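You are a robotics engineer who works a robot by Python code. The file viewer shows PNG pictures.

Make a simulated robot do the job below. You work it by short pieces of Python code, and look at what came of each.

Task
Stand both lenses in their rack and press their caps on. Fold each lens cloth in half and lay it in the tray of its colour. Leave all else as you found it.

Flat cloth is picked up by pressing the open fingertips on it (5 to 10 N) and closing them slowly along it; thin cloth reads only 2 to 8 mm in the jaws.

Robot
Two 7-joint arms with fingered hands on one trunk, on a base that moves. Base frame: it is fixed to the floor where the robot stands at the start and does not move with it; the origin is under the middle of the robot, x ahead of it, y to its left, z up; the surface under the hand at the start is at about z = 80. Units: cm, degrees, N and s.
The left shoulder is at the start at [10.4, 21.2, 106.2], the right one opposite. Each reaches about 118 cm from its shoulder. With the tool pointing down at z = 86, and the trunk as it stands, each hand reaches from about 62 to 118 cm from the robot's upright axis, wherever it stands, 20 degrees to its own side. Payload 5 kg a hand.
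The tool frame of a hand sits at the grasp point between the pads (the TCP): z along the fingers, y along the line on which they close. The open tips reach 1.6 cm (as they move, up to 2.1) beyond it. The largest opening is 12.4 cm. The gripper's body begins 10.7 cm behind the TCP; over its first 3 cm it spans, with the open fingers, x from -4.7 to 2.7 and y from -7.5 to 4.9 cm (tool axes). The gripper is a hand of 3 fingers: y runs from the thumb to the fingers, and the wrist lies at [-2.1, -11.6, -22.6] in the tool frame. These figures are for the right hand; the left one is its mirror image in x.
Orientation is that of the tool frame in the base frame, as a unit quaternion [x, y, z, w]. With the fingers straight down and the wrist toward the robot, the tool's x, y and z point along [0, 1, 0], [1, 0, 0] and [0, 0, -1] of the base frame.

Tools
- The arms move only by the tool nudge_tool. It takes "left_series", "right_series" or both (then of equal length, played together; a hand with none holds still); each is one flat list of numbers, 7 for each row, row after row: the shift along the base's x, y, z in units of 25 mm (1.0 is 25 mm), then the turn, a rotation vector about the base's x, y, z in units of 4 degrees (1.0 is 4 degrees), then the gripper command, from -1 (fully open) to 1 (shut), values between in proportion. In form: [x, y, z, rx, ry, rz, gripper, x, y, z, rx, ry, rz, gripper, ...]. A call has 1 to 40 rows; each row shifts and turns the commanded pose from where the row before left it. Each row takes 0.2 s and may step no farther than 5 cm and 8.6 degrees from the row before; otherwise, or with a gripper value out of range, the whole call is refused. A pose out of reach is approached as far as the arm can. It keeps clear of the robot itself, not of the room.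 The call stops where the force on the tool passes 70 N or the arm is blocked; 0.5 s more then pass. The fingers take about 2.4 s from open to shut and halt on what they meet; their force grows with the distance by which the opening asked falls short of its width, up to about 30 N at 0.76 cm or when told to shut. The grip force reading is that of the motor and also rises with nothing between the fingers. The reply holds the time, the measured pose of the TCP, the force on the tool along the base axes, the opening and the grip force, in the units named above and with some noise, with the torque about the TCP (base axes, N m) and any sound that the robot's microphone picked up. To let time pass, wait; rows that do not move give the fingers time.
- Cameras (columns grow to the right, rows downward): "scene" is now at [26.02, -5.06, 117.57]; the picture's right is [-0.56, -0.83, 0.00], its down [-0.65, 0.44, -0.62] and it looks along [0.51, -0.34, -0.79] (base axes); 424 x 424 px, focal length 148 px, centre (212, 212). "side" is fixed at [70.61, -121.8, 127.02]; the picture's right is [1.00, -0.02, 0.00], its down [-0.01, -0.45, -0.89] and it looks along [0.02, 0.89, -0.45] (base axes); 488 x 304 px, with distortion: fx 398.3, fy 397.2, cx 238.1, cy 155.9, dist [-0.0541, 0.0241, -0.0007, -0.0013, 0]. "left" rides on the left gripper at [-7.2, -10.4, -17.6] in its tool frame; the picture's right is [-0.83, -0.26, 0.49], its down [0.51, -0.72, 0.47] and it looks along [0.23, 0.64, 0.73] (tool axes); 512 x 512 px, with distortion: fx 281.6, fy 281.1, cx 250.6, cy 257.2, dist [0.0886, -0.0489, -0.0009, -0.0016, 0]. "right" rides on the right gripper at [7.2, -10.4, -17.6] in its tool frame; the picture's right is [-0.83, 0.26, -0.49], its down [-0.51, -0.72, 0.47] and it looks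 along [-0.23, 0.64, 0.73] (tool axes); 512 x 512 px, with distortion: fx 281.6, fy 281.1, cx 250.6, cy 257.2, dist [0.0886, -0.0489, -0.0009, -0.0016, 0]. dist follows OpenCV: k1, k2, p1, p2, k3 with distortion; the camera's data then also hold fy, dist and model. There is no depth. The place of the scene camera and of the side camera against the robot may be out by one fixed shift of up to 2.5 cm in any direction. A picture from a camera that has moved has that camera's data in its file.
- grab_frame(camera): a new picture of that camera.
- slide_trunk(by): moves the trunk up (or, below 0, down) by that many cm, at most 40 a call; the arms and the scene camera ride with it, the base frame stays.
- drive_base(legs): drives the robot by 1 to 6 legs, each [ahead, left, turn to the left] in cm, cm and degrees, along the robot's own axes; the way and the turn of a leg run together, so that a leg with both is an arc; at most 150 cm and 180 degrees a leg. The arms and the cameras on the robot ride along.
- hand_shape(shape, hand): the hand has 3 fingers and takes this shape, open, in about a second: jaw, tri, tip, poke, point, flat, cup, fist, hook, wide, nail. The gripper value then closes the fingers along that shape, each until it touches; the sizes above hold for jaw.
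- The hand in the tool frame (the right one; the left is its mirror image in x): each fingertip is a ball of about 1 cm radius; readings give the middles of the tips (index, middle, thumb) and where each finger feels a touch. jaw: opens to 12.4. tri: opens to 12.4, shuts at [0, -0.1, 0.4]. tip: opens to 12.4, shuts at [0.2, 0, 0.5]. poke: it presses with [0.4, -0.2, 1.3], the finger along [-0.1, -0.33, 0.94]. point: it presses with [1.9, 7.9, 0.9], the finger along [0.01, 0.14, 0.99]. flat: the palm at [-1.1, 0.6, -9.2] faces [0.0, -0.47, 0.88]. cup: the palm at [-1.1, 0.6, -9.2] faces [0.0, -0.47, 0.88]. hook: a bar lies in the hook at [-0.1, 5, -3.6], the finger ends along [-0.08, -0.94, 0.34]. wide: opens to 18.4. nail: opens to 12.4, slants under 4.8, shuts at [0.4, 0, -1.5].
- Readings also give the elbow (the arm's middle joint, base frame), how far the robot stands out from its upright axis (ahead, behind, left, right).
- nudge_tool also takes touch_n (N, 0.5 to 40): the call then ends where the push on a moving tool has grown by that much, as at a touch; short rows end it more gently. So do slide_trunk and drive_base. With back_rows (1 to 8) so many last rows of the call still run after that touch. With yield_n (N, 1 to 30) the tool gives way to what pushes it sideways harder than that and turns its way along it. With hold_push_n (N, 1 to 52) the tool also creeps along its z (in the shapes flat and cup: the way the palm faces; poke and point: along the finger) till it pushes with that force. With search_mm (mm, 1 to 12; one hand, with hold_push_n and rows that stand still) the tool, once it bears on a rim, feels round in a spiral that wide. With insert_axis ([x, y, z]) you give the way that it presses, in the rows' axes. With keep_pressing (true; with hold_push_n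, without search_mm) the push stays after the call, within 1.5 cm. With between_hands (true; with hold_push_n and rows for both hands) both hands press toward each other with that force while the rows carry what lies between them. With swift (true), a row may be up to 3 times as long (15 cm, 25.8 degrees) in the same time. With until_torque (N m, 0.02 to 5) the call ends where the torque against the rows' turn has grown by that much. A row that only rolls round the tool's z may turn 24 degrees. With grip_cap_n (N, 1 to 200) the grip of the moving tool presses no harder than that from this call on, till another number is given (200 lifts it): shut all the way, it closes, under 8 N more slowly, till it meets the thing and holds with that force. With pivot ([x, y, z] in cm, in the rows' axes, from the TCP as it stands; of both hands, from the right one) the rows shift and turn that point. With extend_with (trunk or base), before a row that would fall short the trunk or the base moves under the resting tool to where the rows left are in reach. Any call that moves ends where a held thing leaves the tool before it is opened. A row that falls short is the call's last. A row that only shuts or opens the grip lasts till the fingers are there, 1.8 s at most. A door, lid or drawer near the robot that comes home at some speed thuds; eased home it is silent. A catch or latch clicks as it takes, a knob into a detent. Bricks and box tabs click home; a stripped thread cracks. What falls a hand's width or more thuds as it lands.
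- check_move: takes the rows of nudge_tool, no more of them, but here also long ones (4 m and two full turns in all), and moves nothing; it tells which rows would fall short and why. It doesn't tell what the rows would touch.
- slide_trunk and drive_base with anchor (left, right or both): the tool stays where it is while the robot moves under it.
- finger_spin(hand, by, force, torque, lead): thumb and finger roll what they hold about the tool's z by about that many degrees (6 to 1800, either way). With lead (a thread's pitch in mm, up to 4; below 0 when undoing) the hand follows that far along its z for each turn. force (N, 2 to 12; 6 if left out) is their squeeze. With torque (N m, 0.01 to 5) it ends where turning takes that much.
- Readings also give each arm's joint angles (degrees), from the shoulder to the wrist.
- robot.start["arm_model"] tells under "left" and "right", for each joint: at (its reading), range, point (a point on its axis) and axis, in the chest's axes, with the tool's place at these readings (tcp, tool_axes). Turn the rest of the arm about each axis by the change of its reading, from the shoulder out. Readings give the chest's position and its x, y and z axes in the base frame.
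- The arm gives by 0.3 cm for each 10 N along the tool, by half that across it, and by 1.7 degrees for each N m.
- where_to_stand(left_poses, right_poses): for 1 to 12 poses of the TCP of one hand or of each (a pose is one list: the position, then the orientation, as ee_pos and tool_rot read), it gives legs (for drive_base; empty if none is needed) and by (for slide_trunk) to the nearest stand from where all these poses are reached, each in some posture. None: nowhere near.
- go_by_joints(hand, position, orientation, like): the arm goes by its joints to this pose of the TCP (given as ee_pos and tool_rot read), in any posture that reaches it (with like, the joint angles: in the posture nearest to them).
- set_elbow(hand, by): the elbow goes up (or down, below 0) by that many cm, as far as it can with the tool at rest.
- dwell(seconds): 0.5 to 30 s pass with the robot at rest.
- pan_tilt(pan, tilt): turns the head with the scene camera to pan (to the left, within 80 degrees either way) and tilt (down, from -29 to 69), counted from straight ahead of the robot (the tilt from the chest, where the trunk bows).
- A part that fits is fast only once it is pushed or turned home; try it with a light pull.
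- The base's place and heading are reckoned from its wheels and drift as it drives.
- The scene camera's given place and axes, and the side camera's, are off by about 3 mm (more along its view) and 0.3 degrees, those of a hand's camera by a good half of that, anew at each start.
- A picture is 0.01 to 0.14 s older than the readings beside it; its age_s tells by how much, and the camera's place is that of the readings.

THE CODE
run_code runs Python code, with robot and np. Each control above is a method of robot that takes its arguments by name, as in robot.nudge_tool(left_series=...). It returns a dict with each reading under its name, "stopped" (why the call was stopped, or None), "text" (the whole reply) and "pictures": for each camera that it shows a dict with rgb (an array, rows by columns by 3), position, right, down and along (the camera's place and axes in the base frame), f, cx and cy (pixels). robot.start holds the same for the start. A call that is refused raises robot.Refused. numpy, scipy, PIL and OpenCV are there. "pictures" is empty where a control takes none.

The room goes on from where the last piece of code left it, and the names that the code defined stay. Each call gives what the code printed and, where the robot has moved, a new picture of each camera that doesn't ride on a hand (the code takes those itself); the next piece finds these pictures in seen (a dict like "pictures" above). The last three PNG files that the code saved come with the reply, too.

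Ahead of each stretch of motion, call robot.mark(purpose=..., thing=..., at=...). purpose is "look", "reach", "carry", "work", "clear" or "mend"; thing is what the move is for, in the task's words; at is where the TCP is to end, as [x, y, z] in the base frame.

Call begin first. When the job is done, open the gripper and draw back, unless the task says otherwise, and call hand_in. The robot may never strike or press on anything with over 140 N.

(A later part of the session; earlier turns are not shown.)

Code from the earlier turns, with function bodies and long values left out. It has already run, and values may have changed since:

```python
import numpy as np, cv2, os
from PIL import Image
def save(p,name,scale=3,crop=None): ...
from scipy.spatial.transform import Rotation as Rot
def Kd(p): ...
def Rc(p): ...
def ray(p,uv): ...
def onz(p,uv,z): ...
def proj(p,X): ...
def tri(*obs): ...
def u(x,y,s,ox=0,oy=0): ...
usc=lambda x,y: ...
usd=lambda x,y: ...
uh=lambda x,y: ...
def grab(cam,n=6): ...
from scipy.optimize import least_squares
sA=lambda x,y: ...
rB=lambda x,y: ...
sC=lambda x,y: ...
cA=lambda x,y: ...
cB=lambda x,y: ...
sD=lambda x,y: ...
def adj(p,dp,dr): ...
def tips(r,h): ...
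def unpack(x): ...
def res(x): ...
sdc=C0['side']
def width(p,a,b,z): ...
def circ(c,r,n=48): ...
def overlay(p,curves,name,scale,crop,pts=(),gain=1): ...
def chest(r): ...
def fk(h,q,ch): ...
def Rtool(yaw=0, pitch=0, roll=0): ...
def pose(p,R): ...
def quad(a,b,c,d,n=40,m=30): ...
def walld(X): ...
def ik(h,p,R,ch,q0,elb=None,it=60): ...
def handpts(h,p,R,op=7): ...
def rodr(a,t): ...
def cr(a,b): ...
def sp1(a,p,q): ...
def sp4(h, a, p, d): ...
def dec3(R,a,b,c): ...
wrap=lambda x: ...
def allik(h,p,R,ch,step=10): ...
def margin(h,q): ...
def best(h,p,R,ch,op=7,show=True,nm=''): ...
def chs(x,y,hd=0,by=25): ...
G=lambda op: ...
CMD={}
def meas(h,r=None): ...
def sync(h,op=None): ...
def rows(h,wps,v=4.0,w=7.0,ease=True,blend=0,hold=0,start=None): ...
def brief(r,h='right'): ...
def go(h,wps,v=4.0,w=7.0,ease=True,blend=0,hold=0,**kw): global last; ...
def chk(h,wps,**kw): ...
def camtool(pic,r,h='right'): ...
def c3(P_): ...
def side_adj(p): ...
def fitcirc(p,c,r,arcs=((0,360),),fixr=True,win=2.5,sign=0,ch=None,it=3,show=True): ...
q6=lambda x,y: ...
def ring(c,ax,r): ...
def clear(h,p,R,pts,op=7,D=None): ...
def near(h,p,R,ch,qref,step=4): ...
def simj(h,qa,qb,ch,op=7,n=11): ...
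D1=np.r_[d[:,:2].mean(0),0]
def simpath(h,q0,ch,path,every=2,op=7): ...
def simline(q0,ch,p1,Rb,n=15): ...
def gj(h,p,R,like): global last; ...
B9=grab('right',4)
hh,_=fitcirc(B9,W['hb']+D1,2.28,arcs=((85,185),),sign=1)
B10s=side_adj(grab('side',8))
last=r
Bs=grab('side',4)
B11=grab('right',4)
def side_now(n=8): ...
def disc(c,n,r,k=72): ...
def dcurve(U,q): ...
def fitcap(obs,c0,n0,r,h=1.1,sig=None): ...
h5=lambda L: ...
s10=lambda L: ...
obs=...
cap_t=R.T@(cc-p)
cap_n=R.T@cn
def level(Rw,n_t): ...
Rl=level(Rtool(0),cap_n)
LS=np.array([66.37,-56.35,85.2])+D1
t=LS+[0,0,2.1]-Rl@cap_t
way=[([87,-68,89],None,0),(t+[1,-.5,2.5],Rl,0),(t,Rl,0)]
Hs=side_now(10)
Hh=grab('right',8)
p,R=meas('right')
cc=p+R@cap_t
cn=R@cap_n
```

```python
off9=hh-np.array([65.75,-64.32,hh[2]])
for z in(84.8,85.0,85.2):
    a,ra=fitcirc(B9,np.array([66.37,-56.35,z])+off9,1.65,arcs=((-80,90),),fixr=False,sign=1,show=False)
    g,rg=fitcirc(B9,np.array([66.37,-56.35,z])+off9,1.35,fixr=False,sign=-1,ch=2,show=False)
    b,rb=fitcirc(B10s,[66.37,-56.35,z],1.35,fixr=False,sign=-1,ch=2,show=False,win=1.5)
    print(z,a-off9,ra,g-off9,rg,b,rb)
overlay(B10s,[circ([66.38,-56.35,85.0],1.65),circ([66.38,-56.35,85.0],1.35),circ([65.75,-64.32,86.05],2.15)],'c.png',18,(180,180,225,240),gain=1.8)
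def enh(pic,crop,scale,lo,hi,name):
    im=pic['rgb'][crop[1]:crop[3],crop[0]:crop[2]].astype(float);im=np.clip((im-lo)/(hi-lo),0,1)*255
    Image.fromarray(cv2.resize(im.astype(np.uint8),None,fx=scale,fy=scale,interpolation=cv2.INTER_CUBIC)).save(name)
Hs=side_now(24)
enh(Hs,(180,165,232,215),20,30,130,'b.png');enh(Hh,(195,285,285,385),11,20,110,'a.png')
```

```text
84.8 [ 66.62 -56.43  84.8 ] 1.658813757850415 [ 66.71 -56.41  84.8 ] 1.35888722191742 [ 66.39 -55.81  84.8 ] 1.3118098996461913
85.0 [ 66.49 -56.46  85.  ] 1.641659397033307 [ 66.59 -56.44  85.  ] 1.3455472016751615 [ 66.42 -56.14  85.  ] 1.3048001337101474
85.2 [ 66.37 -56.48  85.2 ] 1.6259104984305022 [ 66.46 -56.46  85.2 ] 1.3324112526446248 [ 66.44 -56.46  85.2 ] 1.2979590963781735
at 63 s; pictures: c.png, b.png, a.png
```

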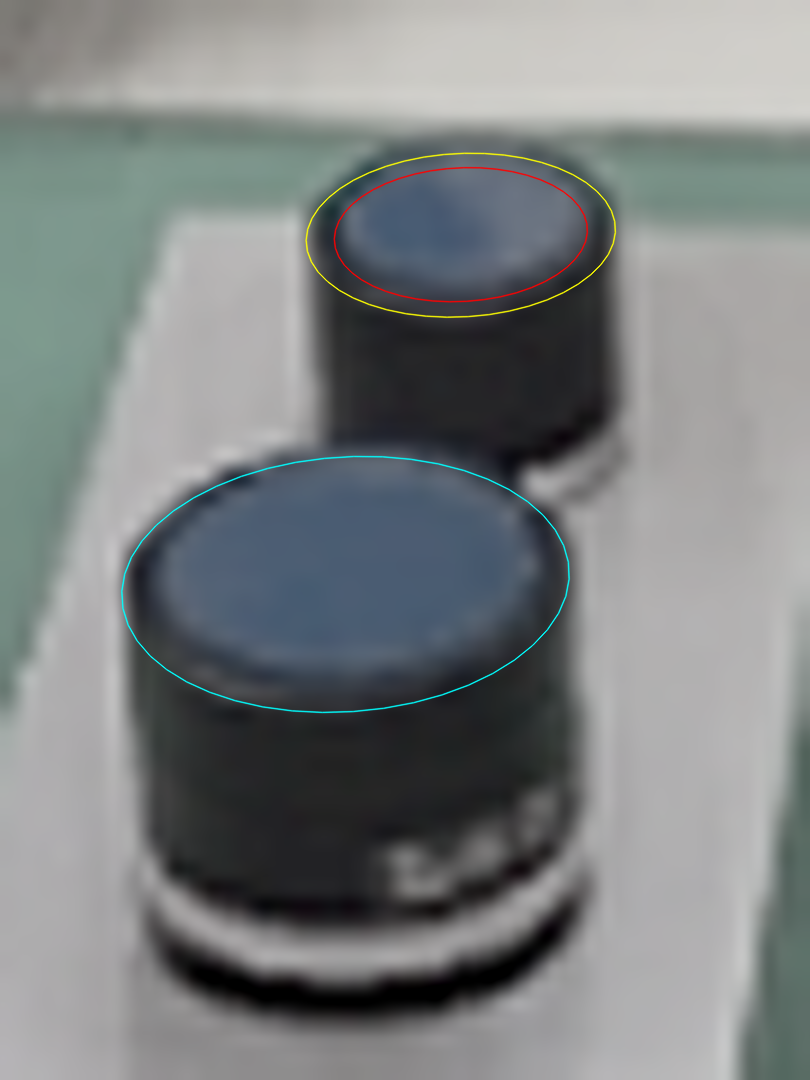

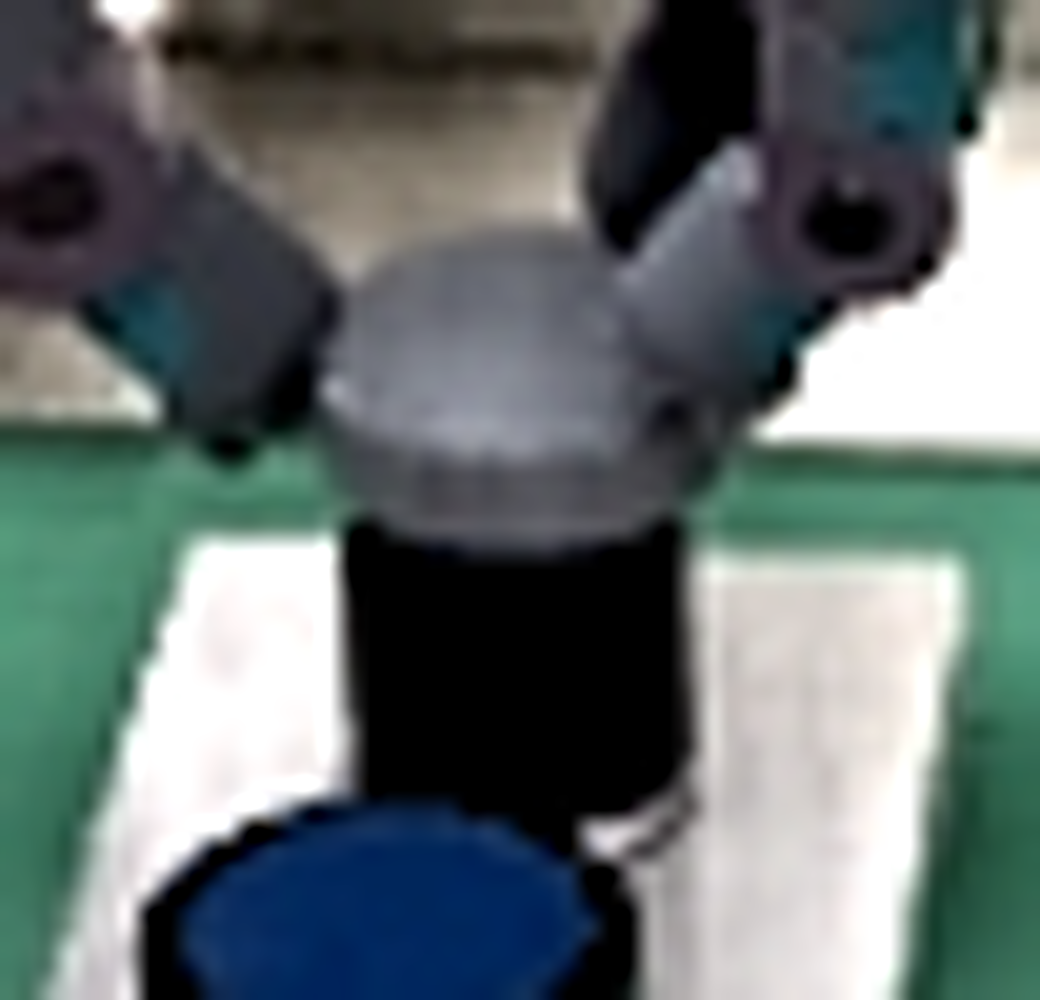

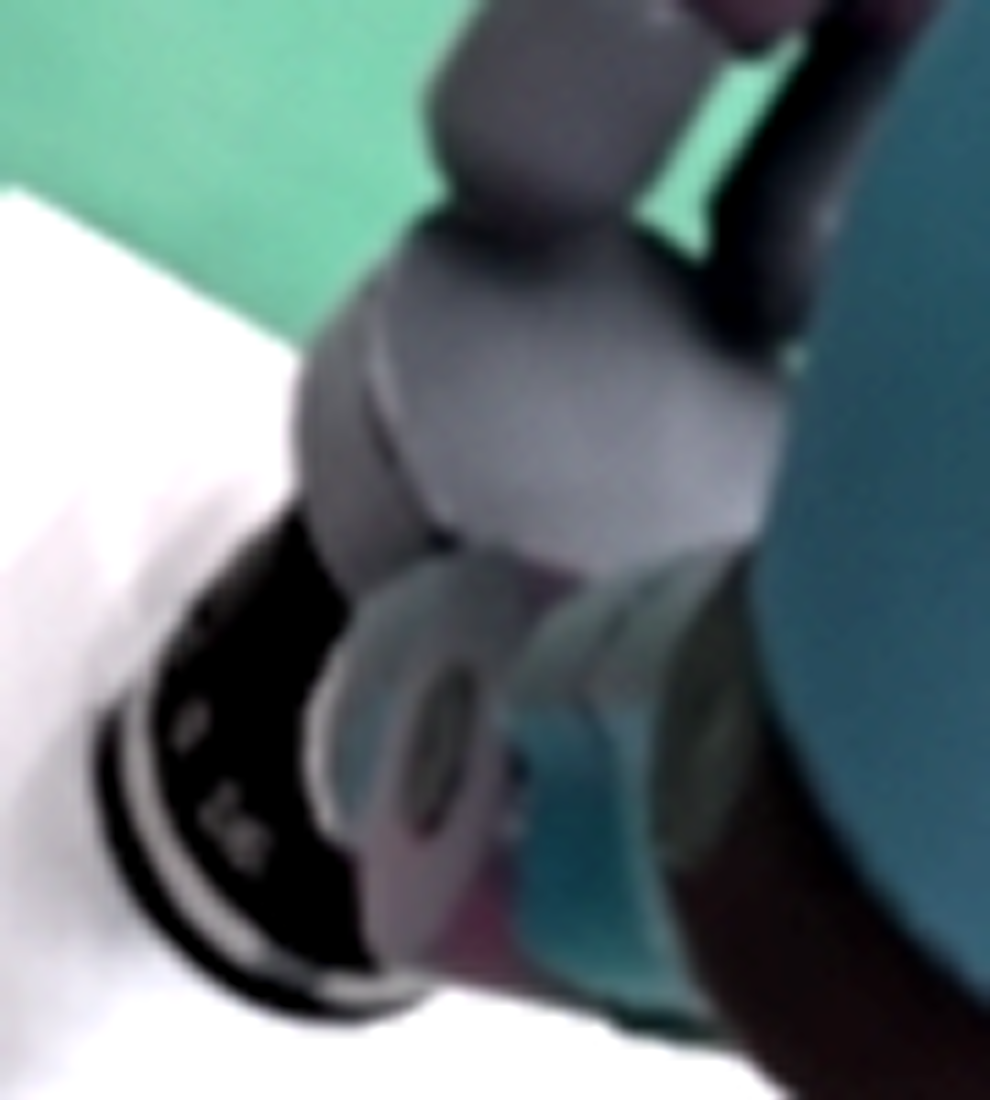

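```python
h2,_=fitcirc(Hh,np.array([66.38,-56.35,82.45])+D1,1.77,arcs=((100,225),),sign=1)
Hh2=dict(Hh);Hh2['position']=Hh['position']-(h2-np.array([66.38,-56.35,82.45]));Hs2=side_adj(Hs)
h11=lambda L:[u(x,y,11,195,285) for x,y in L];s20=lambda L:[u(x,y,20,180,165) for x,y in L]
obs=[(Hh2,h11([(425,213),(392,262),(372,330),(374,395),(398,465),(438,530),(650,228),(690,258),(790,372)]),h11([(310,350),(297,400),(298,470),(315,545),(345,600)])),
     (Hs2,s20([(360,278),(430,240),(500,228),(570,233),(330,400),(400,438),(480,455),(560,455),(630,438)]),s20([(325,470),(360,512),(440,545),(520,553),(600,543),(670,515),(715,478)]))]
c_,n_=fitcap(obs,cc-D1,cn,2.02)
print('offset from lens',c_-[66.43,-56.46,85.2])
overlay(Hh2,[disc(c_,n_,2.02),disc(c_-1.1*n_,n_,2.02),circ([66.43,-56.46,85.15],1.64),circ([66.38,-56.35,82.45],1.77)],'a.png',11,(195,285,285,385),gain=1.8)
overlay(Hs2,[disc(c_,n_,2.02),disc(c_-1.1*n_,n_,2.02),circ([66.43,-56.46,85.15],1.64)],'b.png',20,(180,165,232,215),gain=1.8)
```

```text
fit [ 65.99 -56.07  82.45] 1.77 n 42 rms 0.14
cap top [ 66.48 -56.22  87.36] normal [ 0.03 -0.02  1.  ] tilt 1.9 rms 0.31
offset from lens [0.05 0.24 2.16]
at 63 s; pictures: a.png, b.png
```

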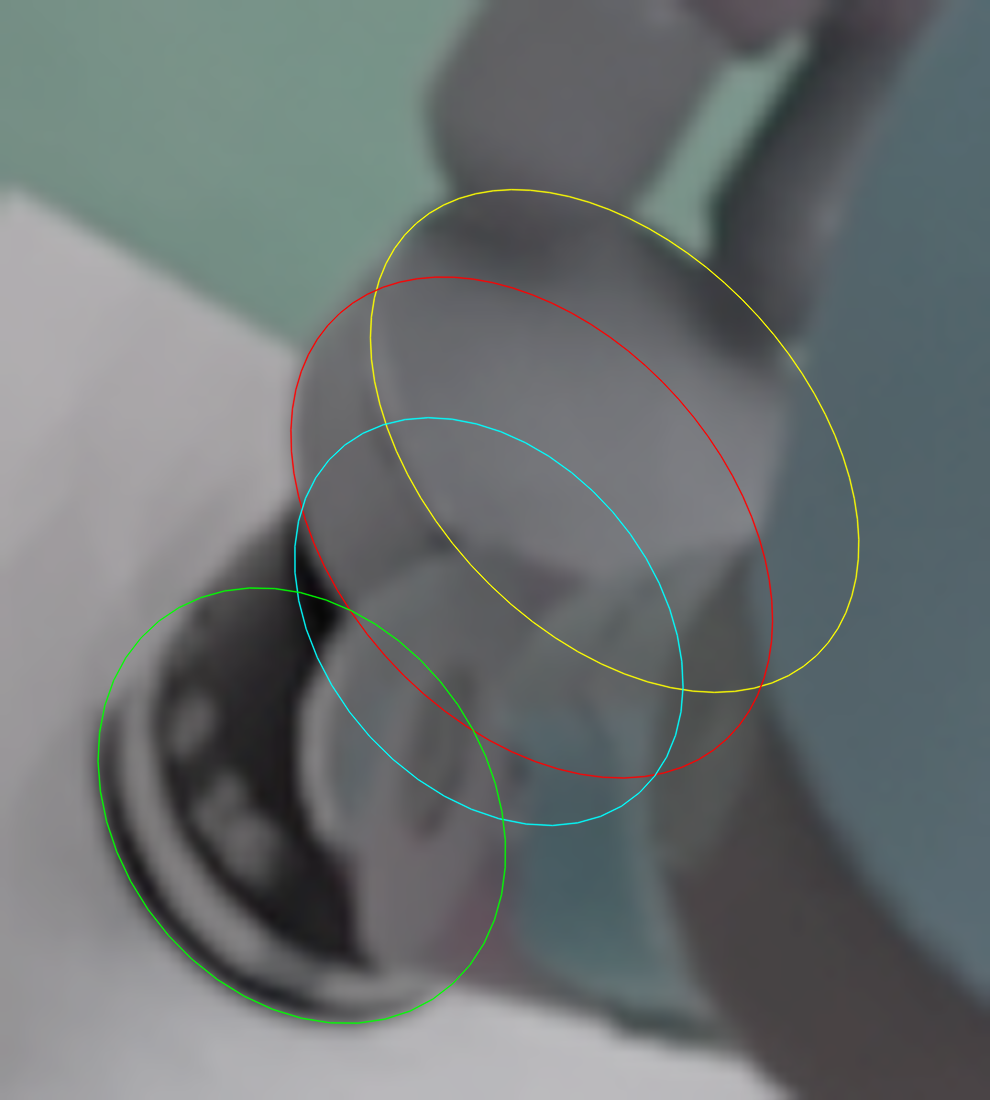

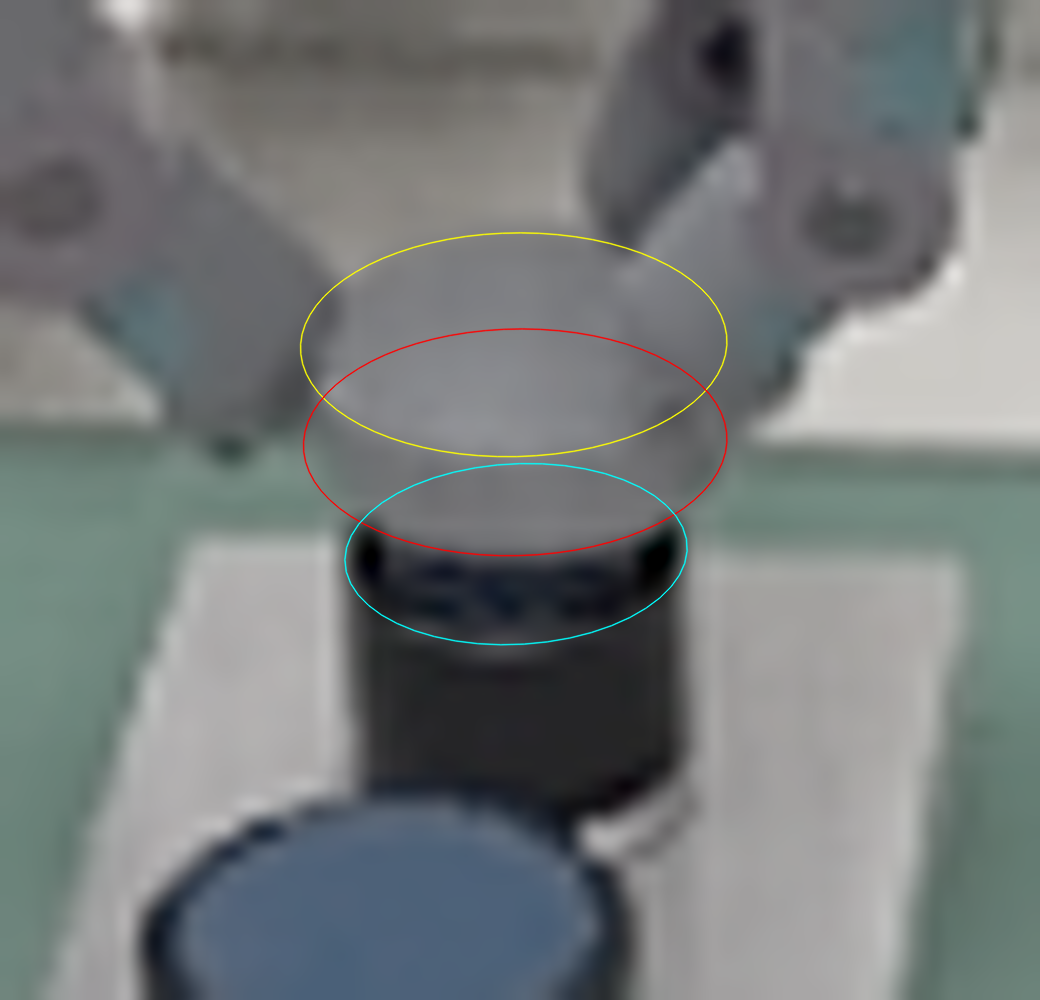

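```python
p=CMD['right'][0].copy();zc0=meas('right')[0][2]
Rn=level(CMD['right'][1],CMD['right'][1].T@np.array([.015,-.01,1]))
go('right',[(p+[-.01,-.23,-.5],Rn,0),(p+[-.01,-.23,-2.6],None,0)],v=[.3,.2],ease=False,touch_n=4)
print('sunk',zc0-meas('right')[0][2])
Hs=side_now(10);Hh=grab('right',4)
enh(Hs,(180,165,232,215),20,10,150,'b.png');enh(Hh,(195,285,285,385),11,10,130,'a.png')
```

```text
t 64.9 stopped stopped in row 8 (right hand): the force on the tool changed by as much as was asked; the commanded pose now lies on the row's line, as far along as the tool got | pos [ 66.15 -55.87  87.16] err [0.13 0.05 1.61] roterr [-0.36 -0.19  0.09] F [1.3, 0.4, 1.8] w 2.57 grip 11.7
   q [104.7, 119.9, -131.2, 134.3, -17.8, -32.0, 98.0] elbow [18.94, -79.11, 130.44] tips [[0.92, 1.64, 0.46], [-1.64, 2.12, 0.5], [-0.06, -2.69, 0.36]] chest [19.7, -12.44, 131.72]
   > right_touch: [[0.39, 1.74, 1.47], [-1.03, 1.76, 1.6], [0.0, -1.92, 0.47]]
   > right joints allow a turn about the tool's z of: [100.0, -280.0]
   > stopped in row 8 (right hand): the force on the tool changed by as much as was asked; the commanded pose now lies on the row's line, as far along as the tool got
sunk 1.0700000000000074
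at 65 s; pictures: scene, side, b.png, a.png
```

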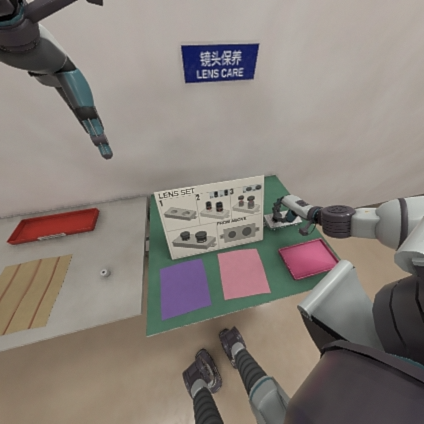

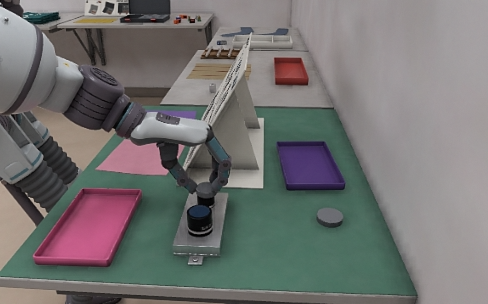

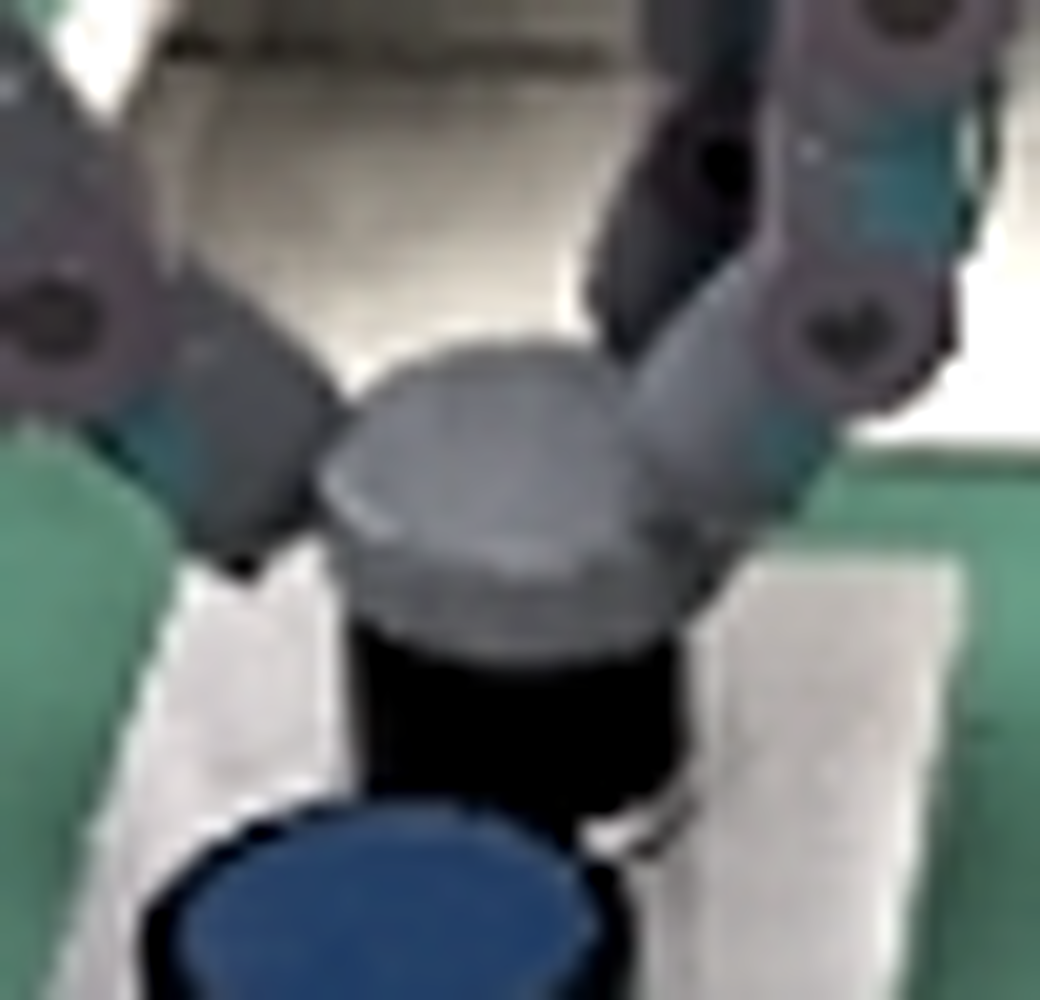

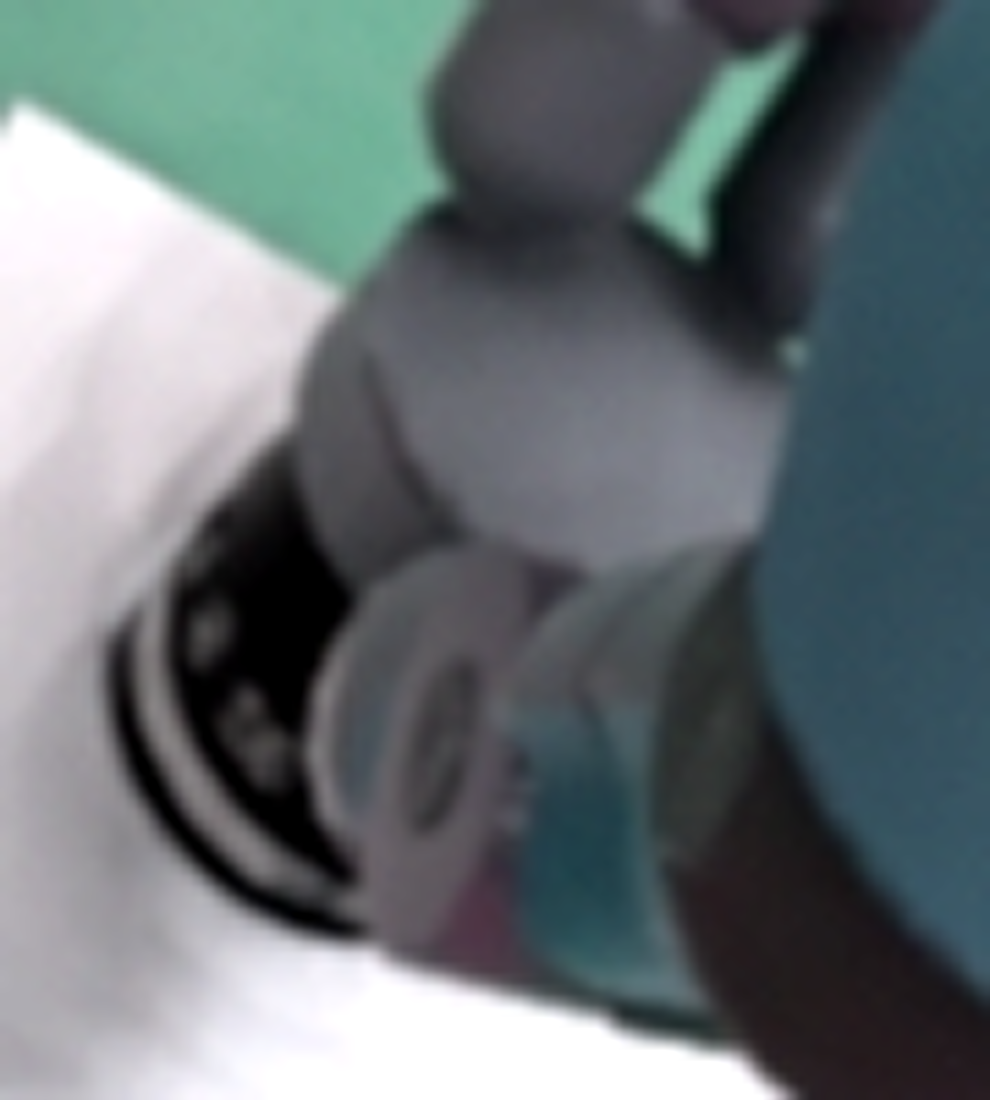

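```python
h2,_=fitcirc(Hh,np.array([66.38,-56.35,82.45])+D1,1.77,arcs=((100,205),),sign=1)
Hh2=dict(Hh);Hh2['position']=Hh['position']-(h2-np.array([66.38,-56.35,82.45]));Hs2=side_adj(Hs)
obs=[(Hh2,h11([(425,213),(392,262),(372,330),(374,395),(398,465),(438,530),(650,228),(690,258),(790,372)]),h11([(310,350),(297,400),(298,470),(315,545),(345,600)])),
     (Hs2,s20([(365,392),(430,352),(510,338),(580,345),(335,510),(400,550),(480,568),(560,570)]),s20([(335,580),(375,628),(445,657),(525,667),(605,655),(675,627),(722,588)]))]
c_,n_=fitcap(obs,c_-[0,.2,1.1],cn,2.02)
print('bottom offset from lens',c_-1.1*n_-[66.43,-56.46,85.2])
fitcirc(Hs2,[66.43,-56.46,85.15],2.02,arcs=((215,325),),sign=-1)
r=robot.dwell(seconds=.5) if False else None
overlay(Hs2,[disc(c_,n_,2.02),disc(c_-1.1*n_,n_,2.02),circ([66.43,-56.46,85.15],1.64),circ([66.43,-56.46,85.15],2.02)],'b.png',20,(180,165,232,215),gain=1.8)
overlay(Hh2,[disc(c_,n_,2.02),disc(c_-1.1*n_,n_,2.02),circ([66.43,-56.46,85.15],1.64),circ([66.43,-56.46,85.15],2.02),circ([66.43,-56.46,82.5],1.64)],'a.png',11,(195,285,285,385),gain=1.8)
```

```text
fit [ 66.09 -56.18  82.45] 1.77 n 35 rms 0.09
cap top [ 66.5  -56.58  86.32] normal [ 0.01 -0.01  1.  ] tilt 0.7 rms 0.35
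bottom offset from lens [ 0.06 -0.11  0.02]
  fit [ 66.66 -56.49  85.15] 2.02 n 36 rms 0.56
at 65 s; pictures: b.png, a.png
```

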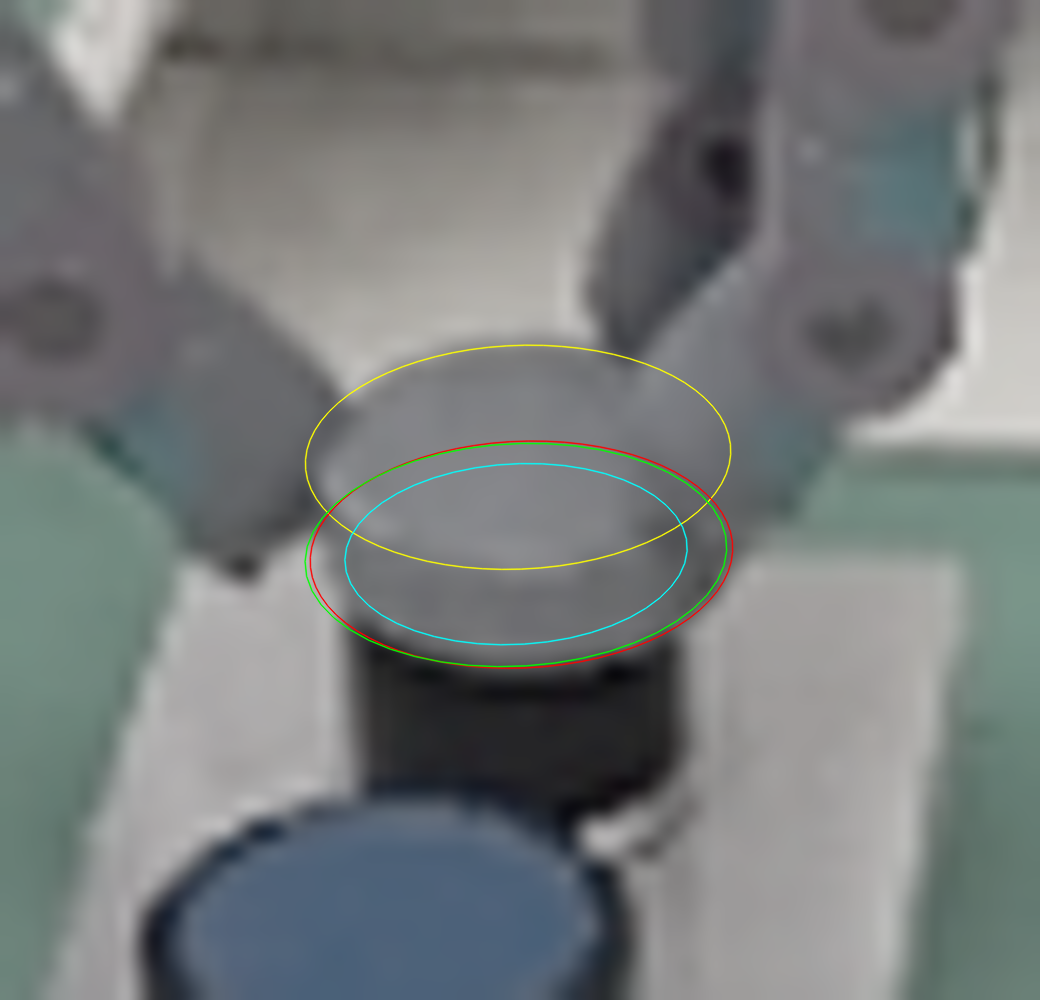

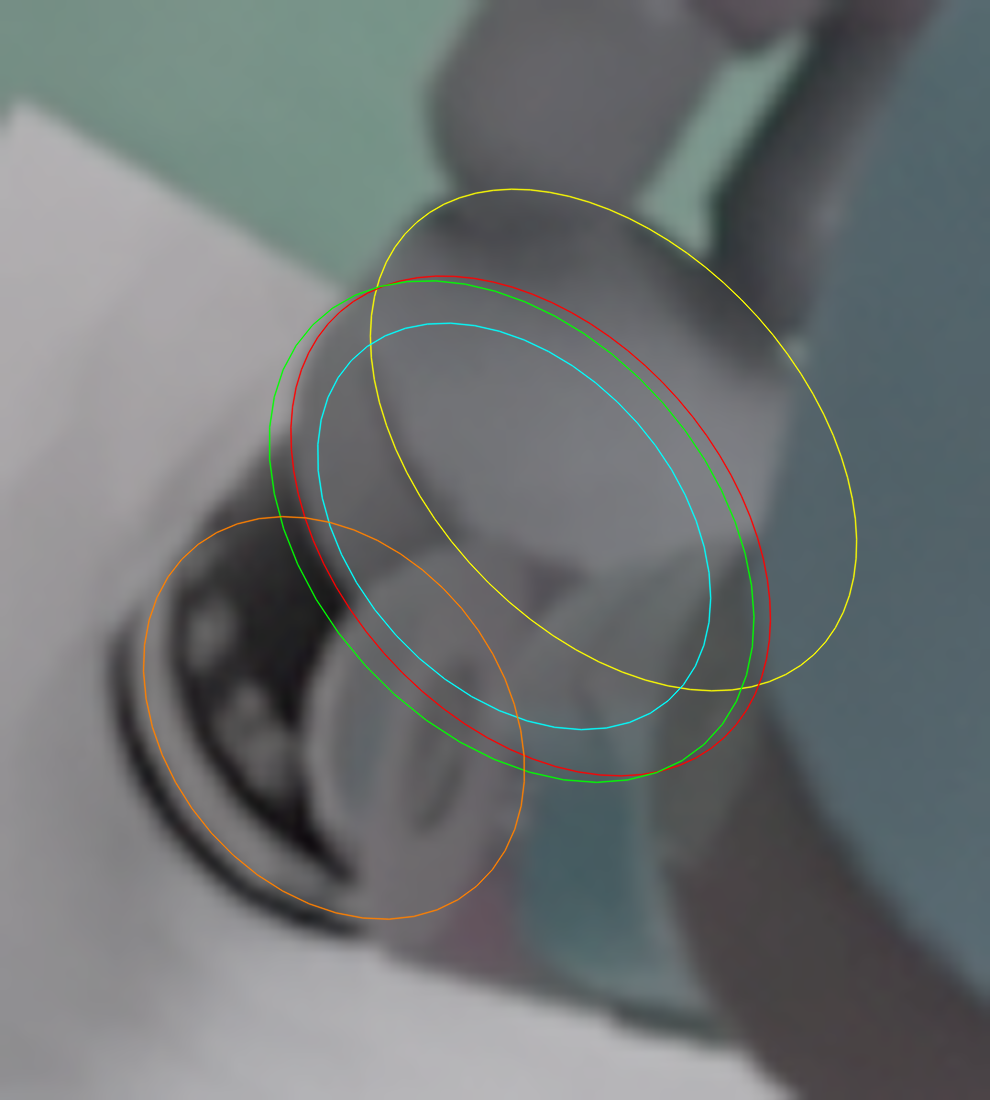

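```python
p=CMD['right'][0].copy();zc0=p[2]
go('right',[(p+[-.09,.13,.1],None,0),(p+[-.09,.13,-1.4],None,0)],v=[.2,.15],ease=False,touch_n=5)
print('sunk',zc0-meas('right')[0][2])
Hs=side_now(10);Hh=grab('right',4)
enh(Hs,(180,165,232,215),20,10,150,'b.png');enh(Hh,(195,285,285,385),11,10,130,'a.png')
```

```text
t 66.4 stopped stopped in row 5 (right hand): the force on the tool changed by as much as was asked; the commanded pose now lies on the row's line, as far along as the tool got | pos [ 65.93 -55.6   87.12] err [-0.13  0.14  1.36] roterr [-0.07 -0.07 -0.09] F [-0.2, -0.1, 0.9] w 2.7 grip 11.7
   q [104.9, 119.9, -131.6, 134.5, -18.1, -32.3, 98.1] elbow [18.9, -79.47, 130.71] tips [[0.92, 1.64, 0.46], [-1.64, 2.12, 0.5], [-0.06, -2.69, 0.36]] chest [19.72, -12.43, 131.72]
   > right_touch: [[0.36, 1.6, 1.41], [-1.21, 1.75, 1.5], [-0.03, -1.97, 0.52]]
   > right joints allow a turn about the tool's z of: [100.0, -280.0]
   > stopped in row 5 (right hand): the force on the tool changed by as much as was asked; the commanded pose now lies on the row's line, as far along as the tool got
sunk 0.03999999999999204
at 66 s; pictures: scene, side, b.png, a.png
```

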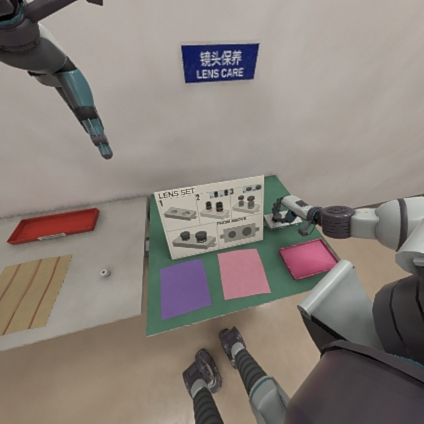

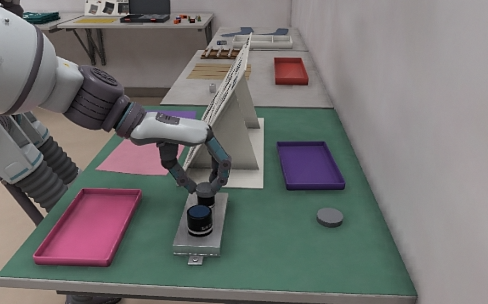

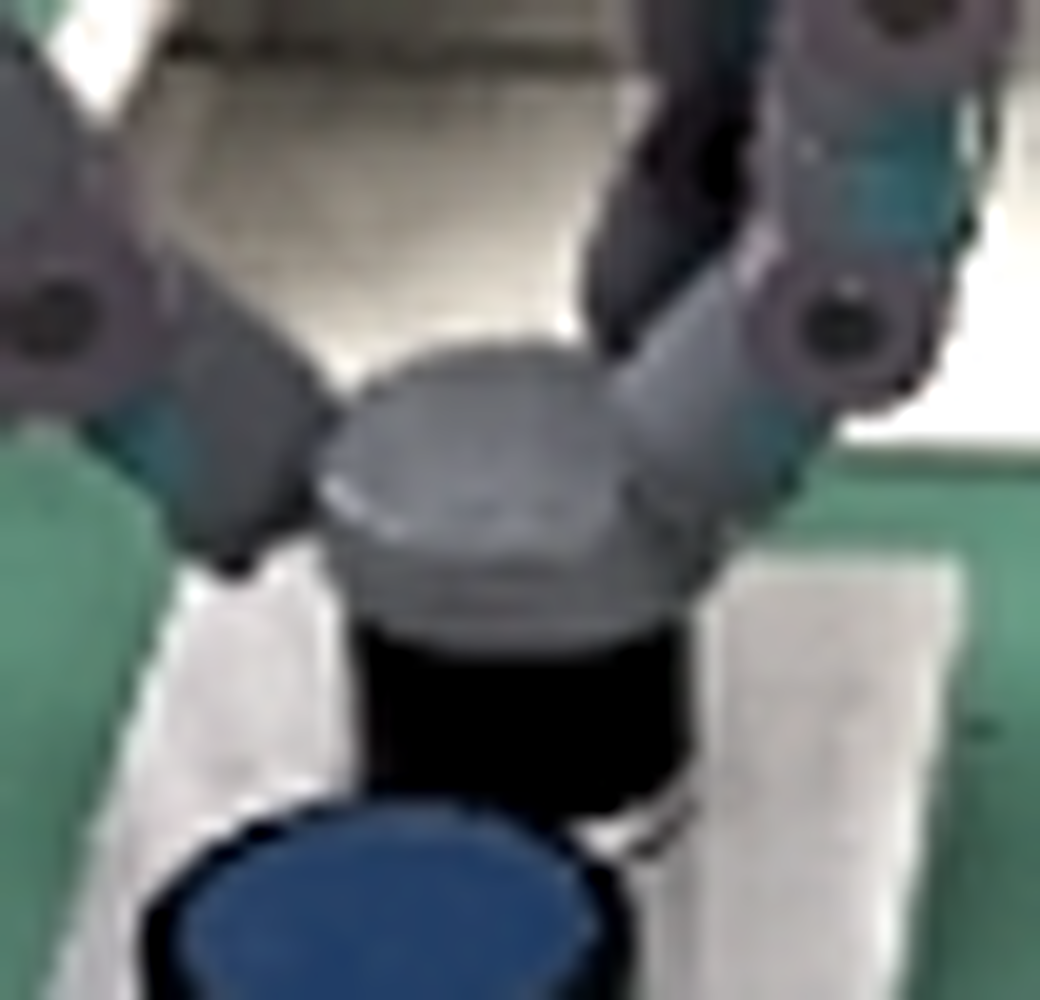

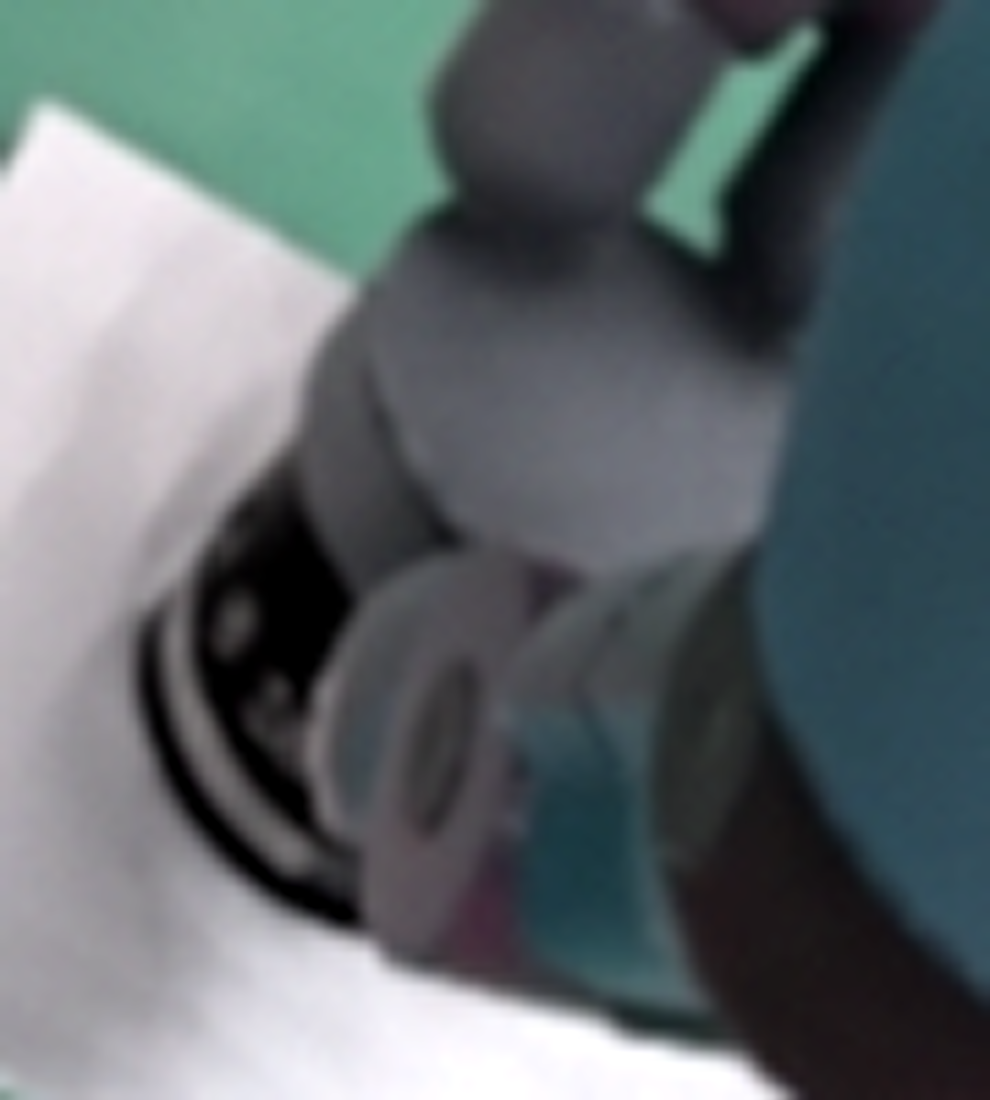

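```python
h2,_=fitcirc(Hh,np.array([66.38,-56.35,82.45])+D1,1.77,arcs=((100,195),),sign=1)
Hh2=dict(Hh);Hh2['position']=Hh['position']-(h2-np.array([66.38,-56.35,82.45]));Hs2=side_adj(Hs)
obs=[(Hh2,h11([(425,213),(392,262),(372,330),(374,395),(398,465),(438,530),(650,228),(690,258),(790,372)]),h11([(312,350),(299,400),(299,470),(316,545),(345,598)])),
     (Hs2,s20([(360,392),(425,352),(505,338),(575,345),(330,505),(395,543),(480,560),(560,560)]),s20([(328,575),(370,622),(440,650),(520,659),(600,648),(670,622),(715,583)]))]
c_,n_=fitcap(obs,c_,cn,2.02)
print('bottom offset from lens',c_-1.1*n_-[66.43,-56.46,85.2])
print(last['right_wrist_torque'],last['right_force'])
overlay(Hs2,[disc(c_,n_,2.02),disc(c_-1.1*n_,n_,2.02),circ([66.43,-56.46,85.15],1.64),circ([66.43,-56.46,83.5],1.64)],'b.png',20,(180,165,232,215),gain=1.8)
overlay(Hh2,[disc(c_,n_,2.02),disc(c_-1.1*n_,n_,2.02),circ([66.43,-56.46,85.15],1.64),circ([66.43,-56.46,84],1.64),circ([66.43,-56.46,82.6],1.64)],'a.png',11,(195,285,285,385),gain=1.8)
```

```text
fit [ 66.12 -56.15  82.45] 1.77 n 32 rms 0.1
cap top [ 66.41 -56.4   86.25] normal [0.01 0.01 1.  ] tilt 1.0 rms 0.4
bottom offset from lens [-0.03  0.05 -0.05]
[0.0, 0.0, 0.05] [-0.2, -0.1, 0.9]
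at 66 s; pictures: b.png, a.png
```

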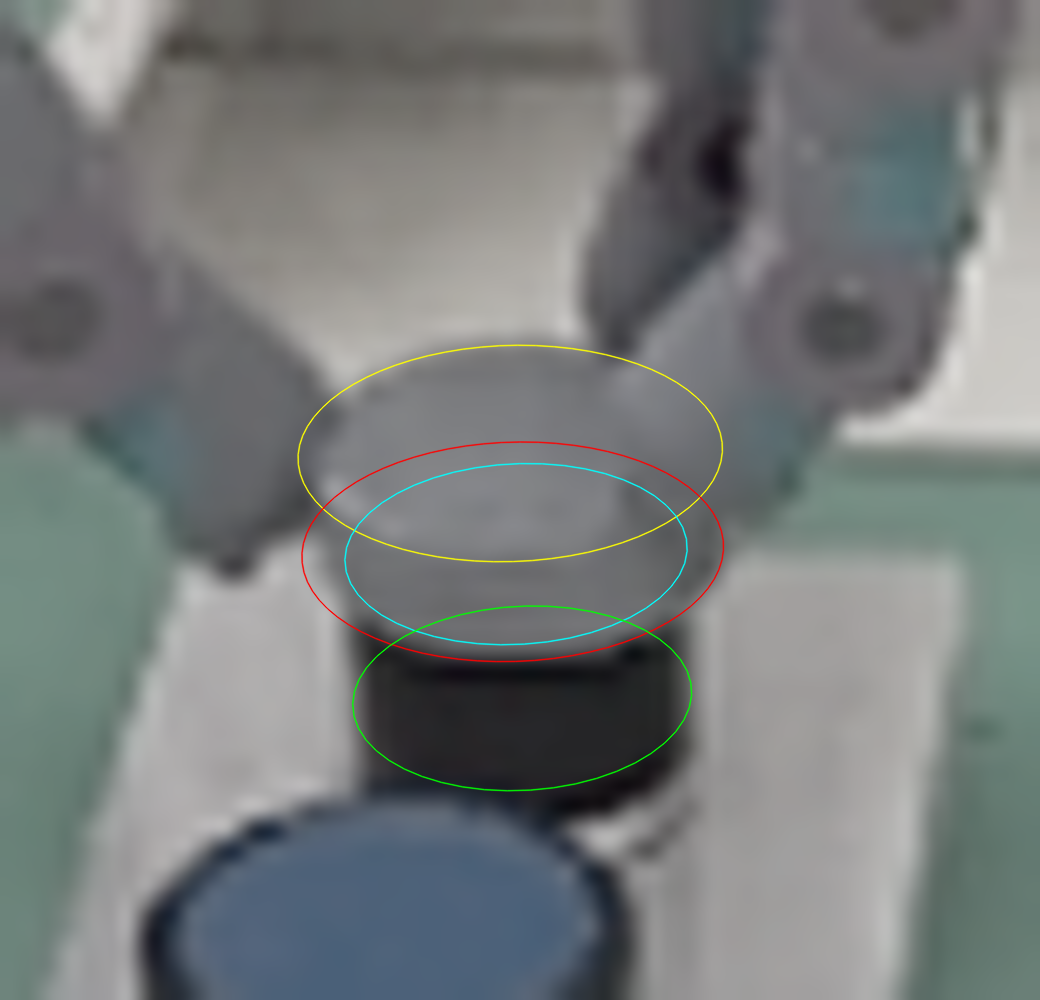

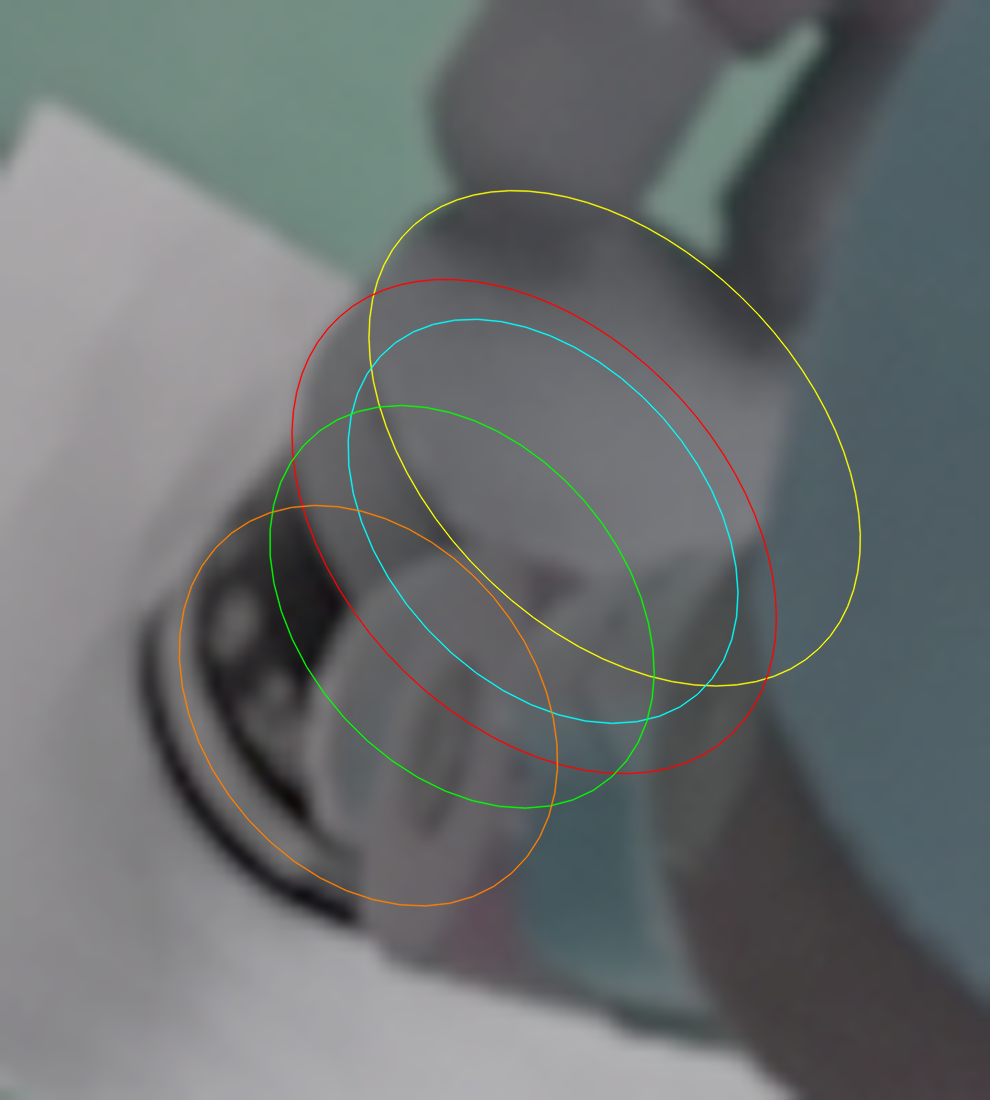

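```python
robot.mark(purpose="work",thing="small cap",at=[66,-55.7,86.2])
p=CMD['right'][0].copy();zc0=p[2]
go('right',[(p+[0,-.02,-1.6],None,0)],v=.15,ease=False,touch_n=14)
print('sunk',zc0-meas('right')[0][2])
Hs=side_now(10);Hh=grab('right',4)
enh(Hs,(180,165,232,215),20,10,150,'b.png');enh(Hh,(195,285,285,385),11,10,130,'a.png')
```

```text
t 69.3 stopped stopped in row 11 (right hand): the force on the tool changed by as much as was asked; the commanded pose now lies on the row's line, as far along as the tool got | pos [ 66.05 -55.74  86.12] err [ 0.12 -0.12  0.6 ] roterr [-0.01 -0.49  0.07] F [-1.1, -1.3, 3.8] w 2.65 grip 12.7
   q [106.8, 119.7, -134.2, 133.6, -20.4, -32.5, 99.3] elbow [18.9, -79.1, 129.89] tips [[0.92, 1.64, 0.46], [-1.64, 2.12, 0.5], [-0.06, -2.69, 0.36]] chest [19.64, -12.41, 131.72]
   > right_touch: [[0.45, 1.6, 1.34], [-1.1, 1.73, 1.47], [0.02, -1.94, 0.49]]
   > right joints allow a turn about the tool's z of: [100.0, -280.0]
   > heard: snap
   > stopped in row 11 (right hand): the force on the tool changed by as much as was asked; the commanded pose now lies on the row's line, as far along as the tool got
sunk 1.0
at 69 s; pictures: scene, side, b.png, a.png
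```

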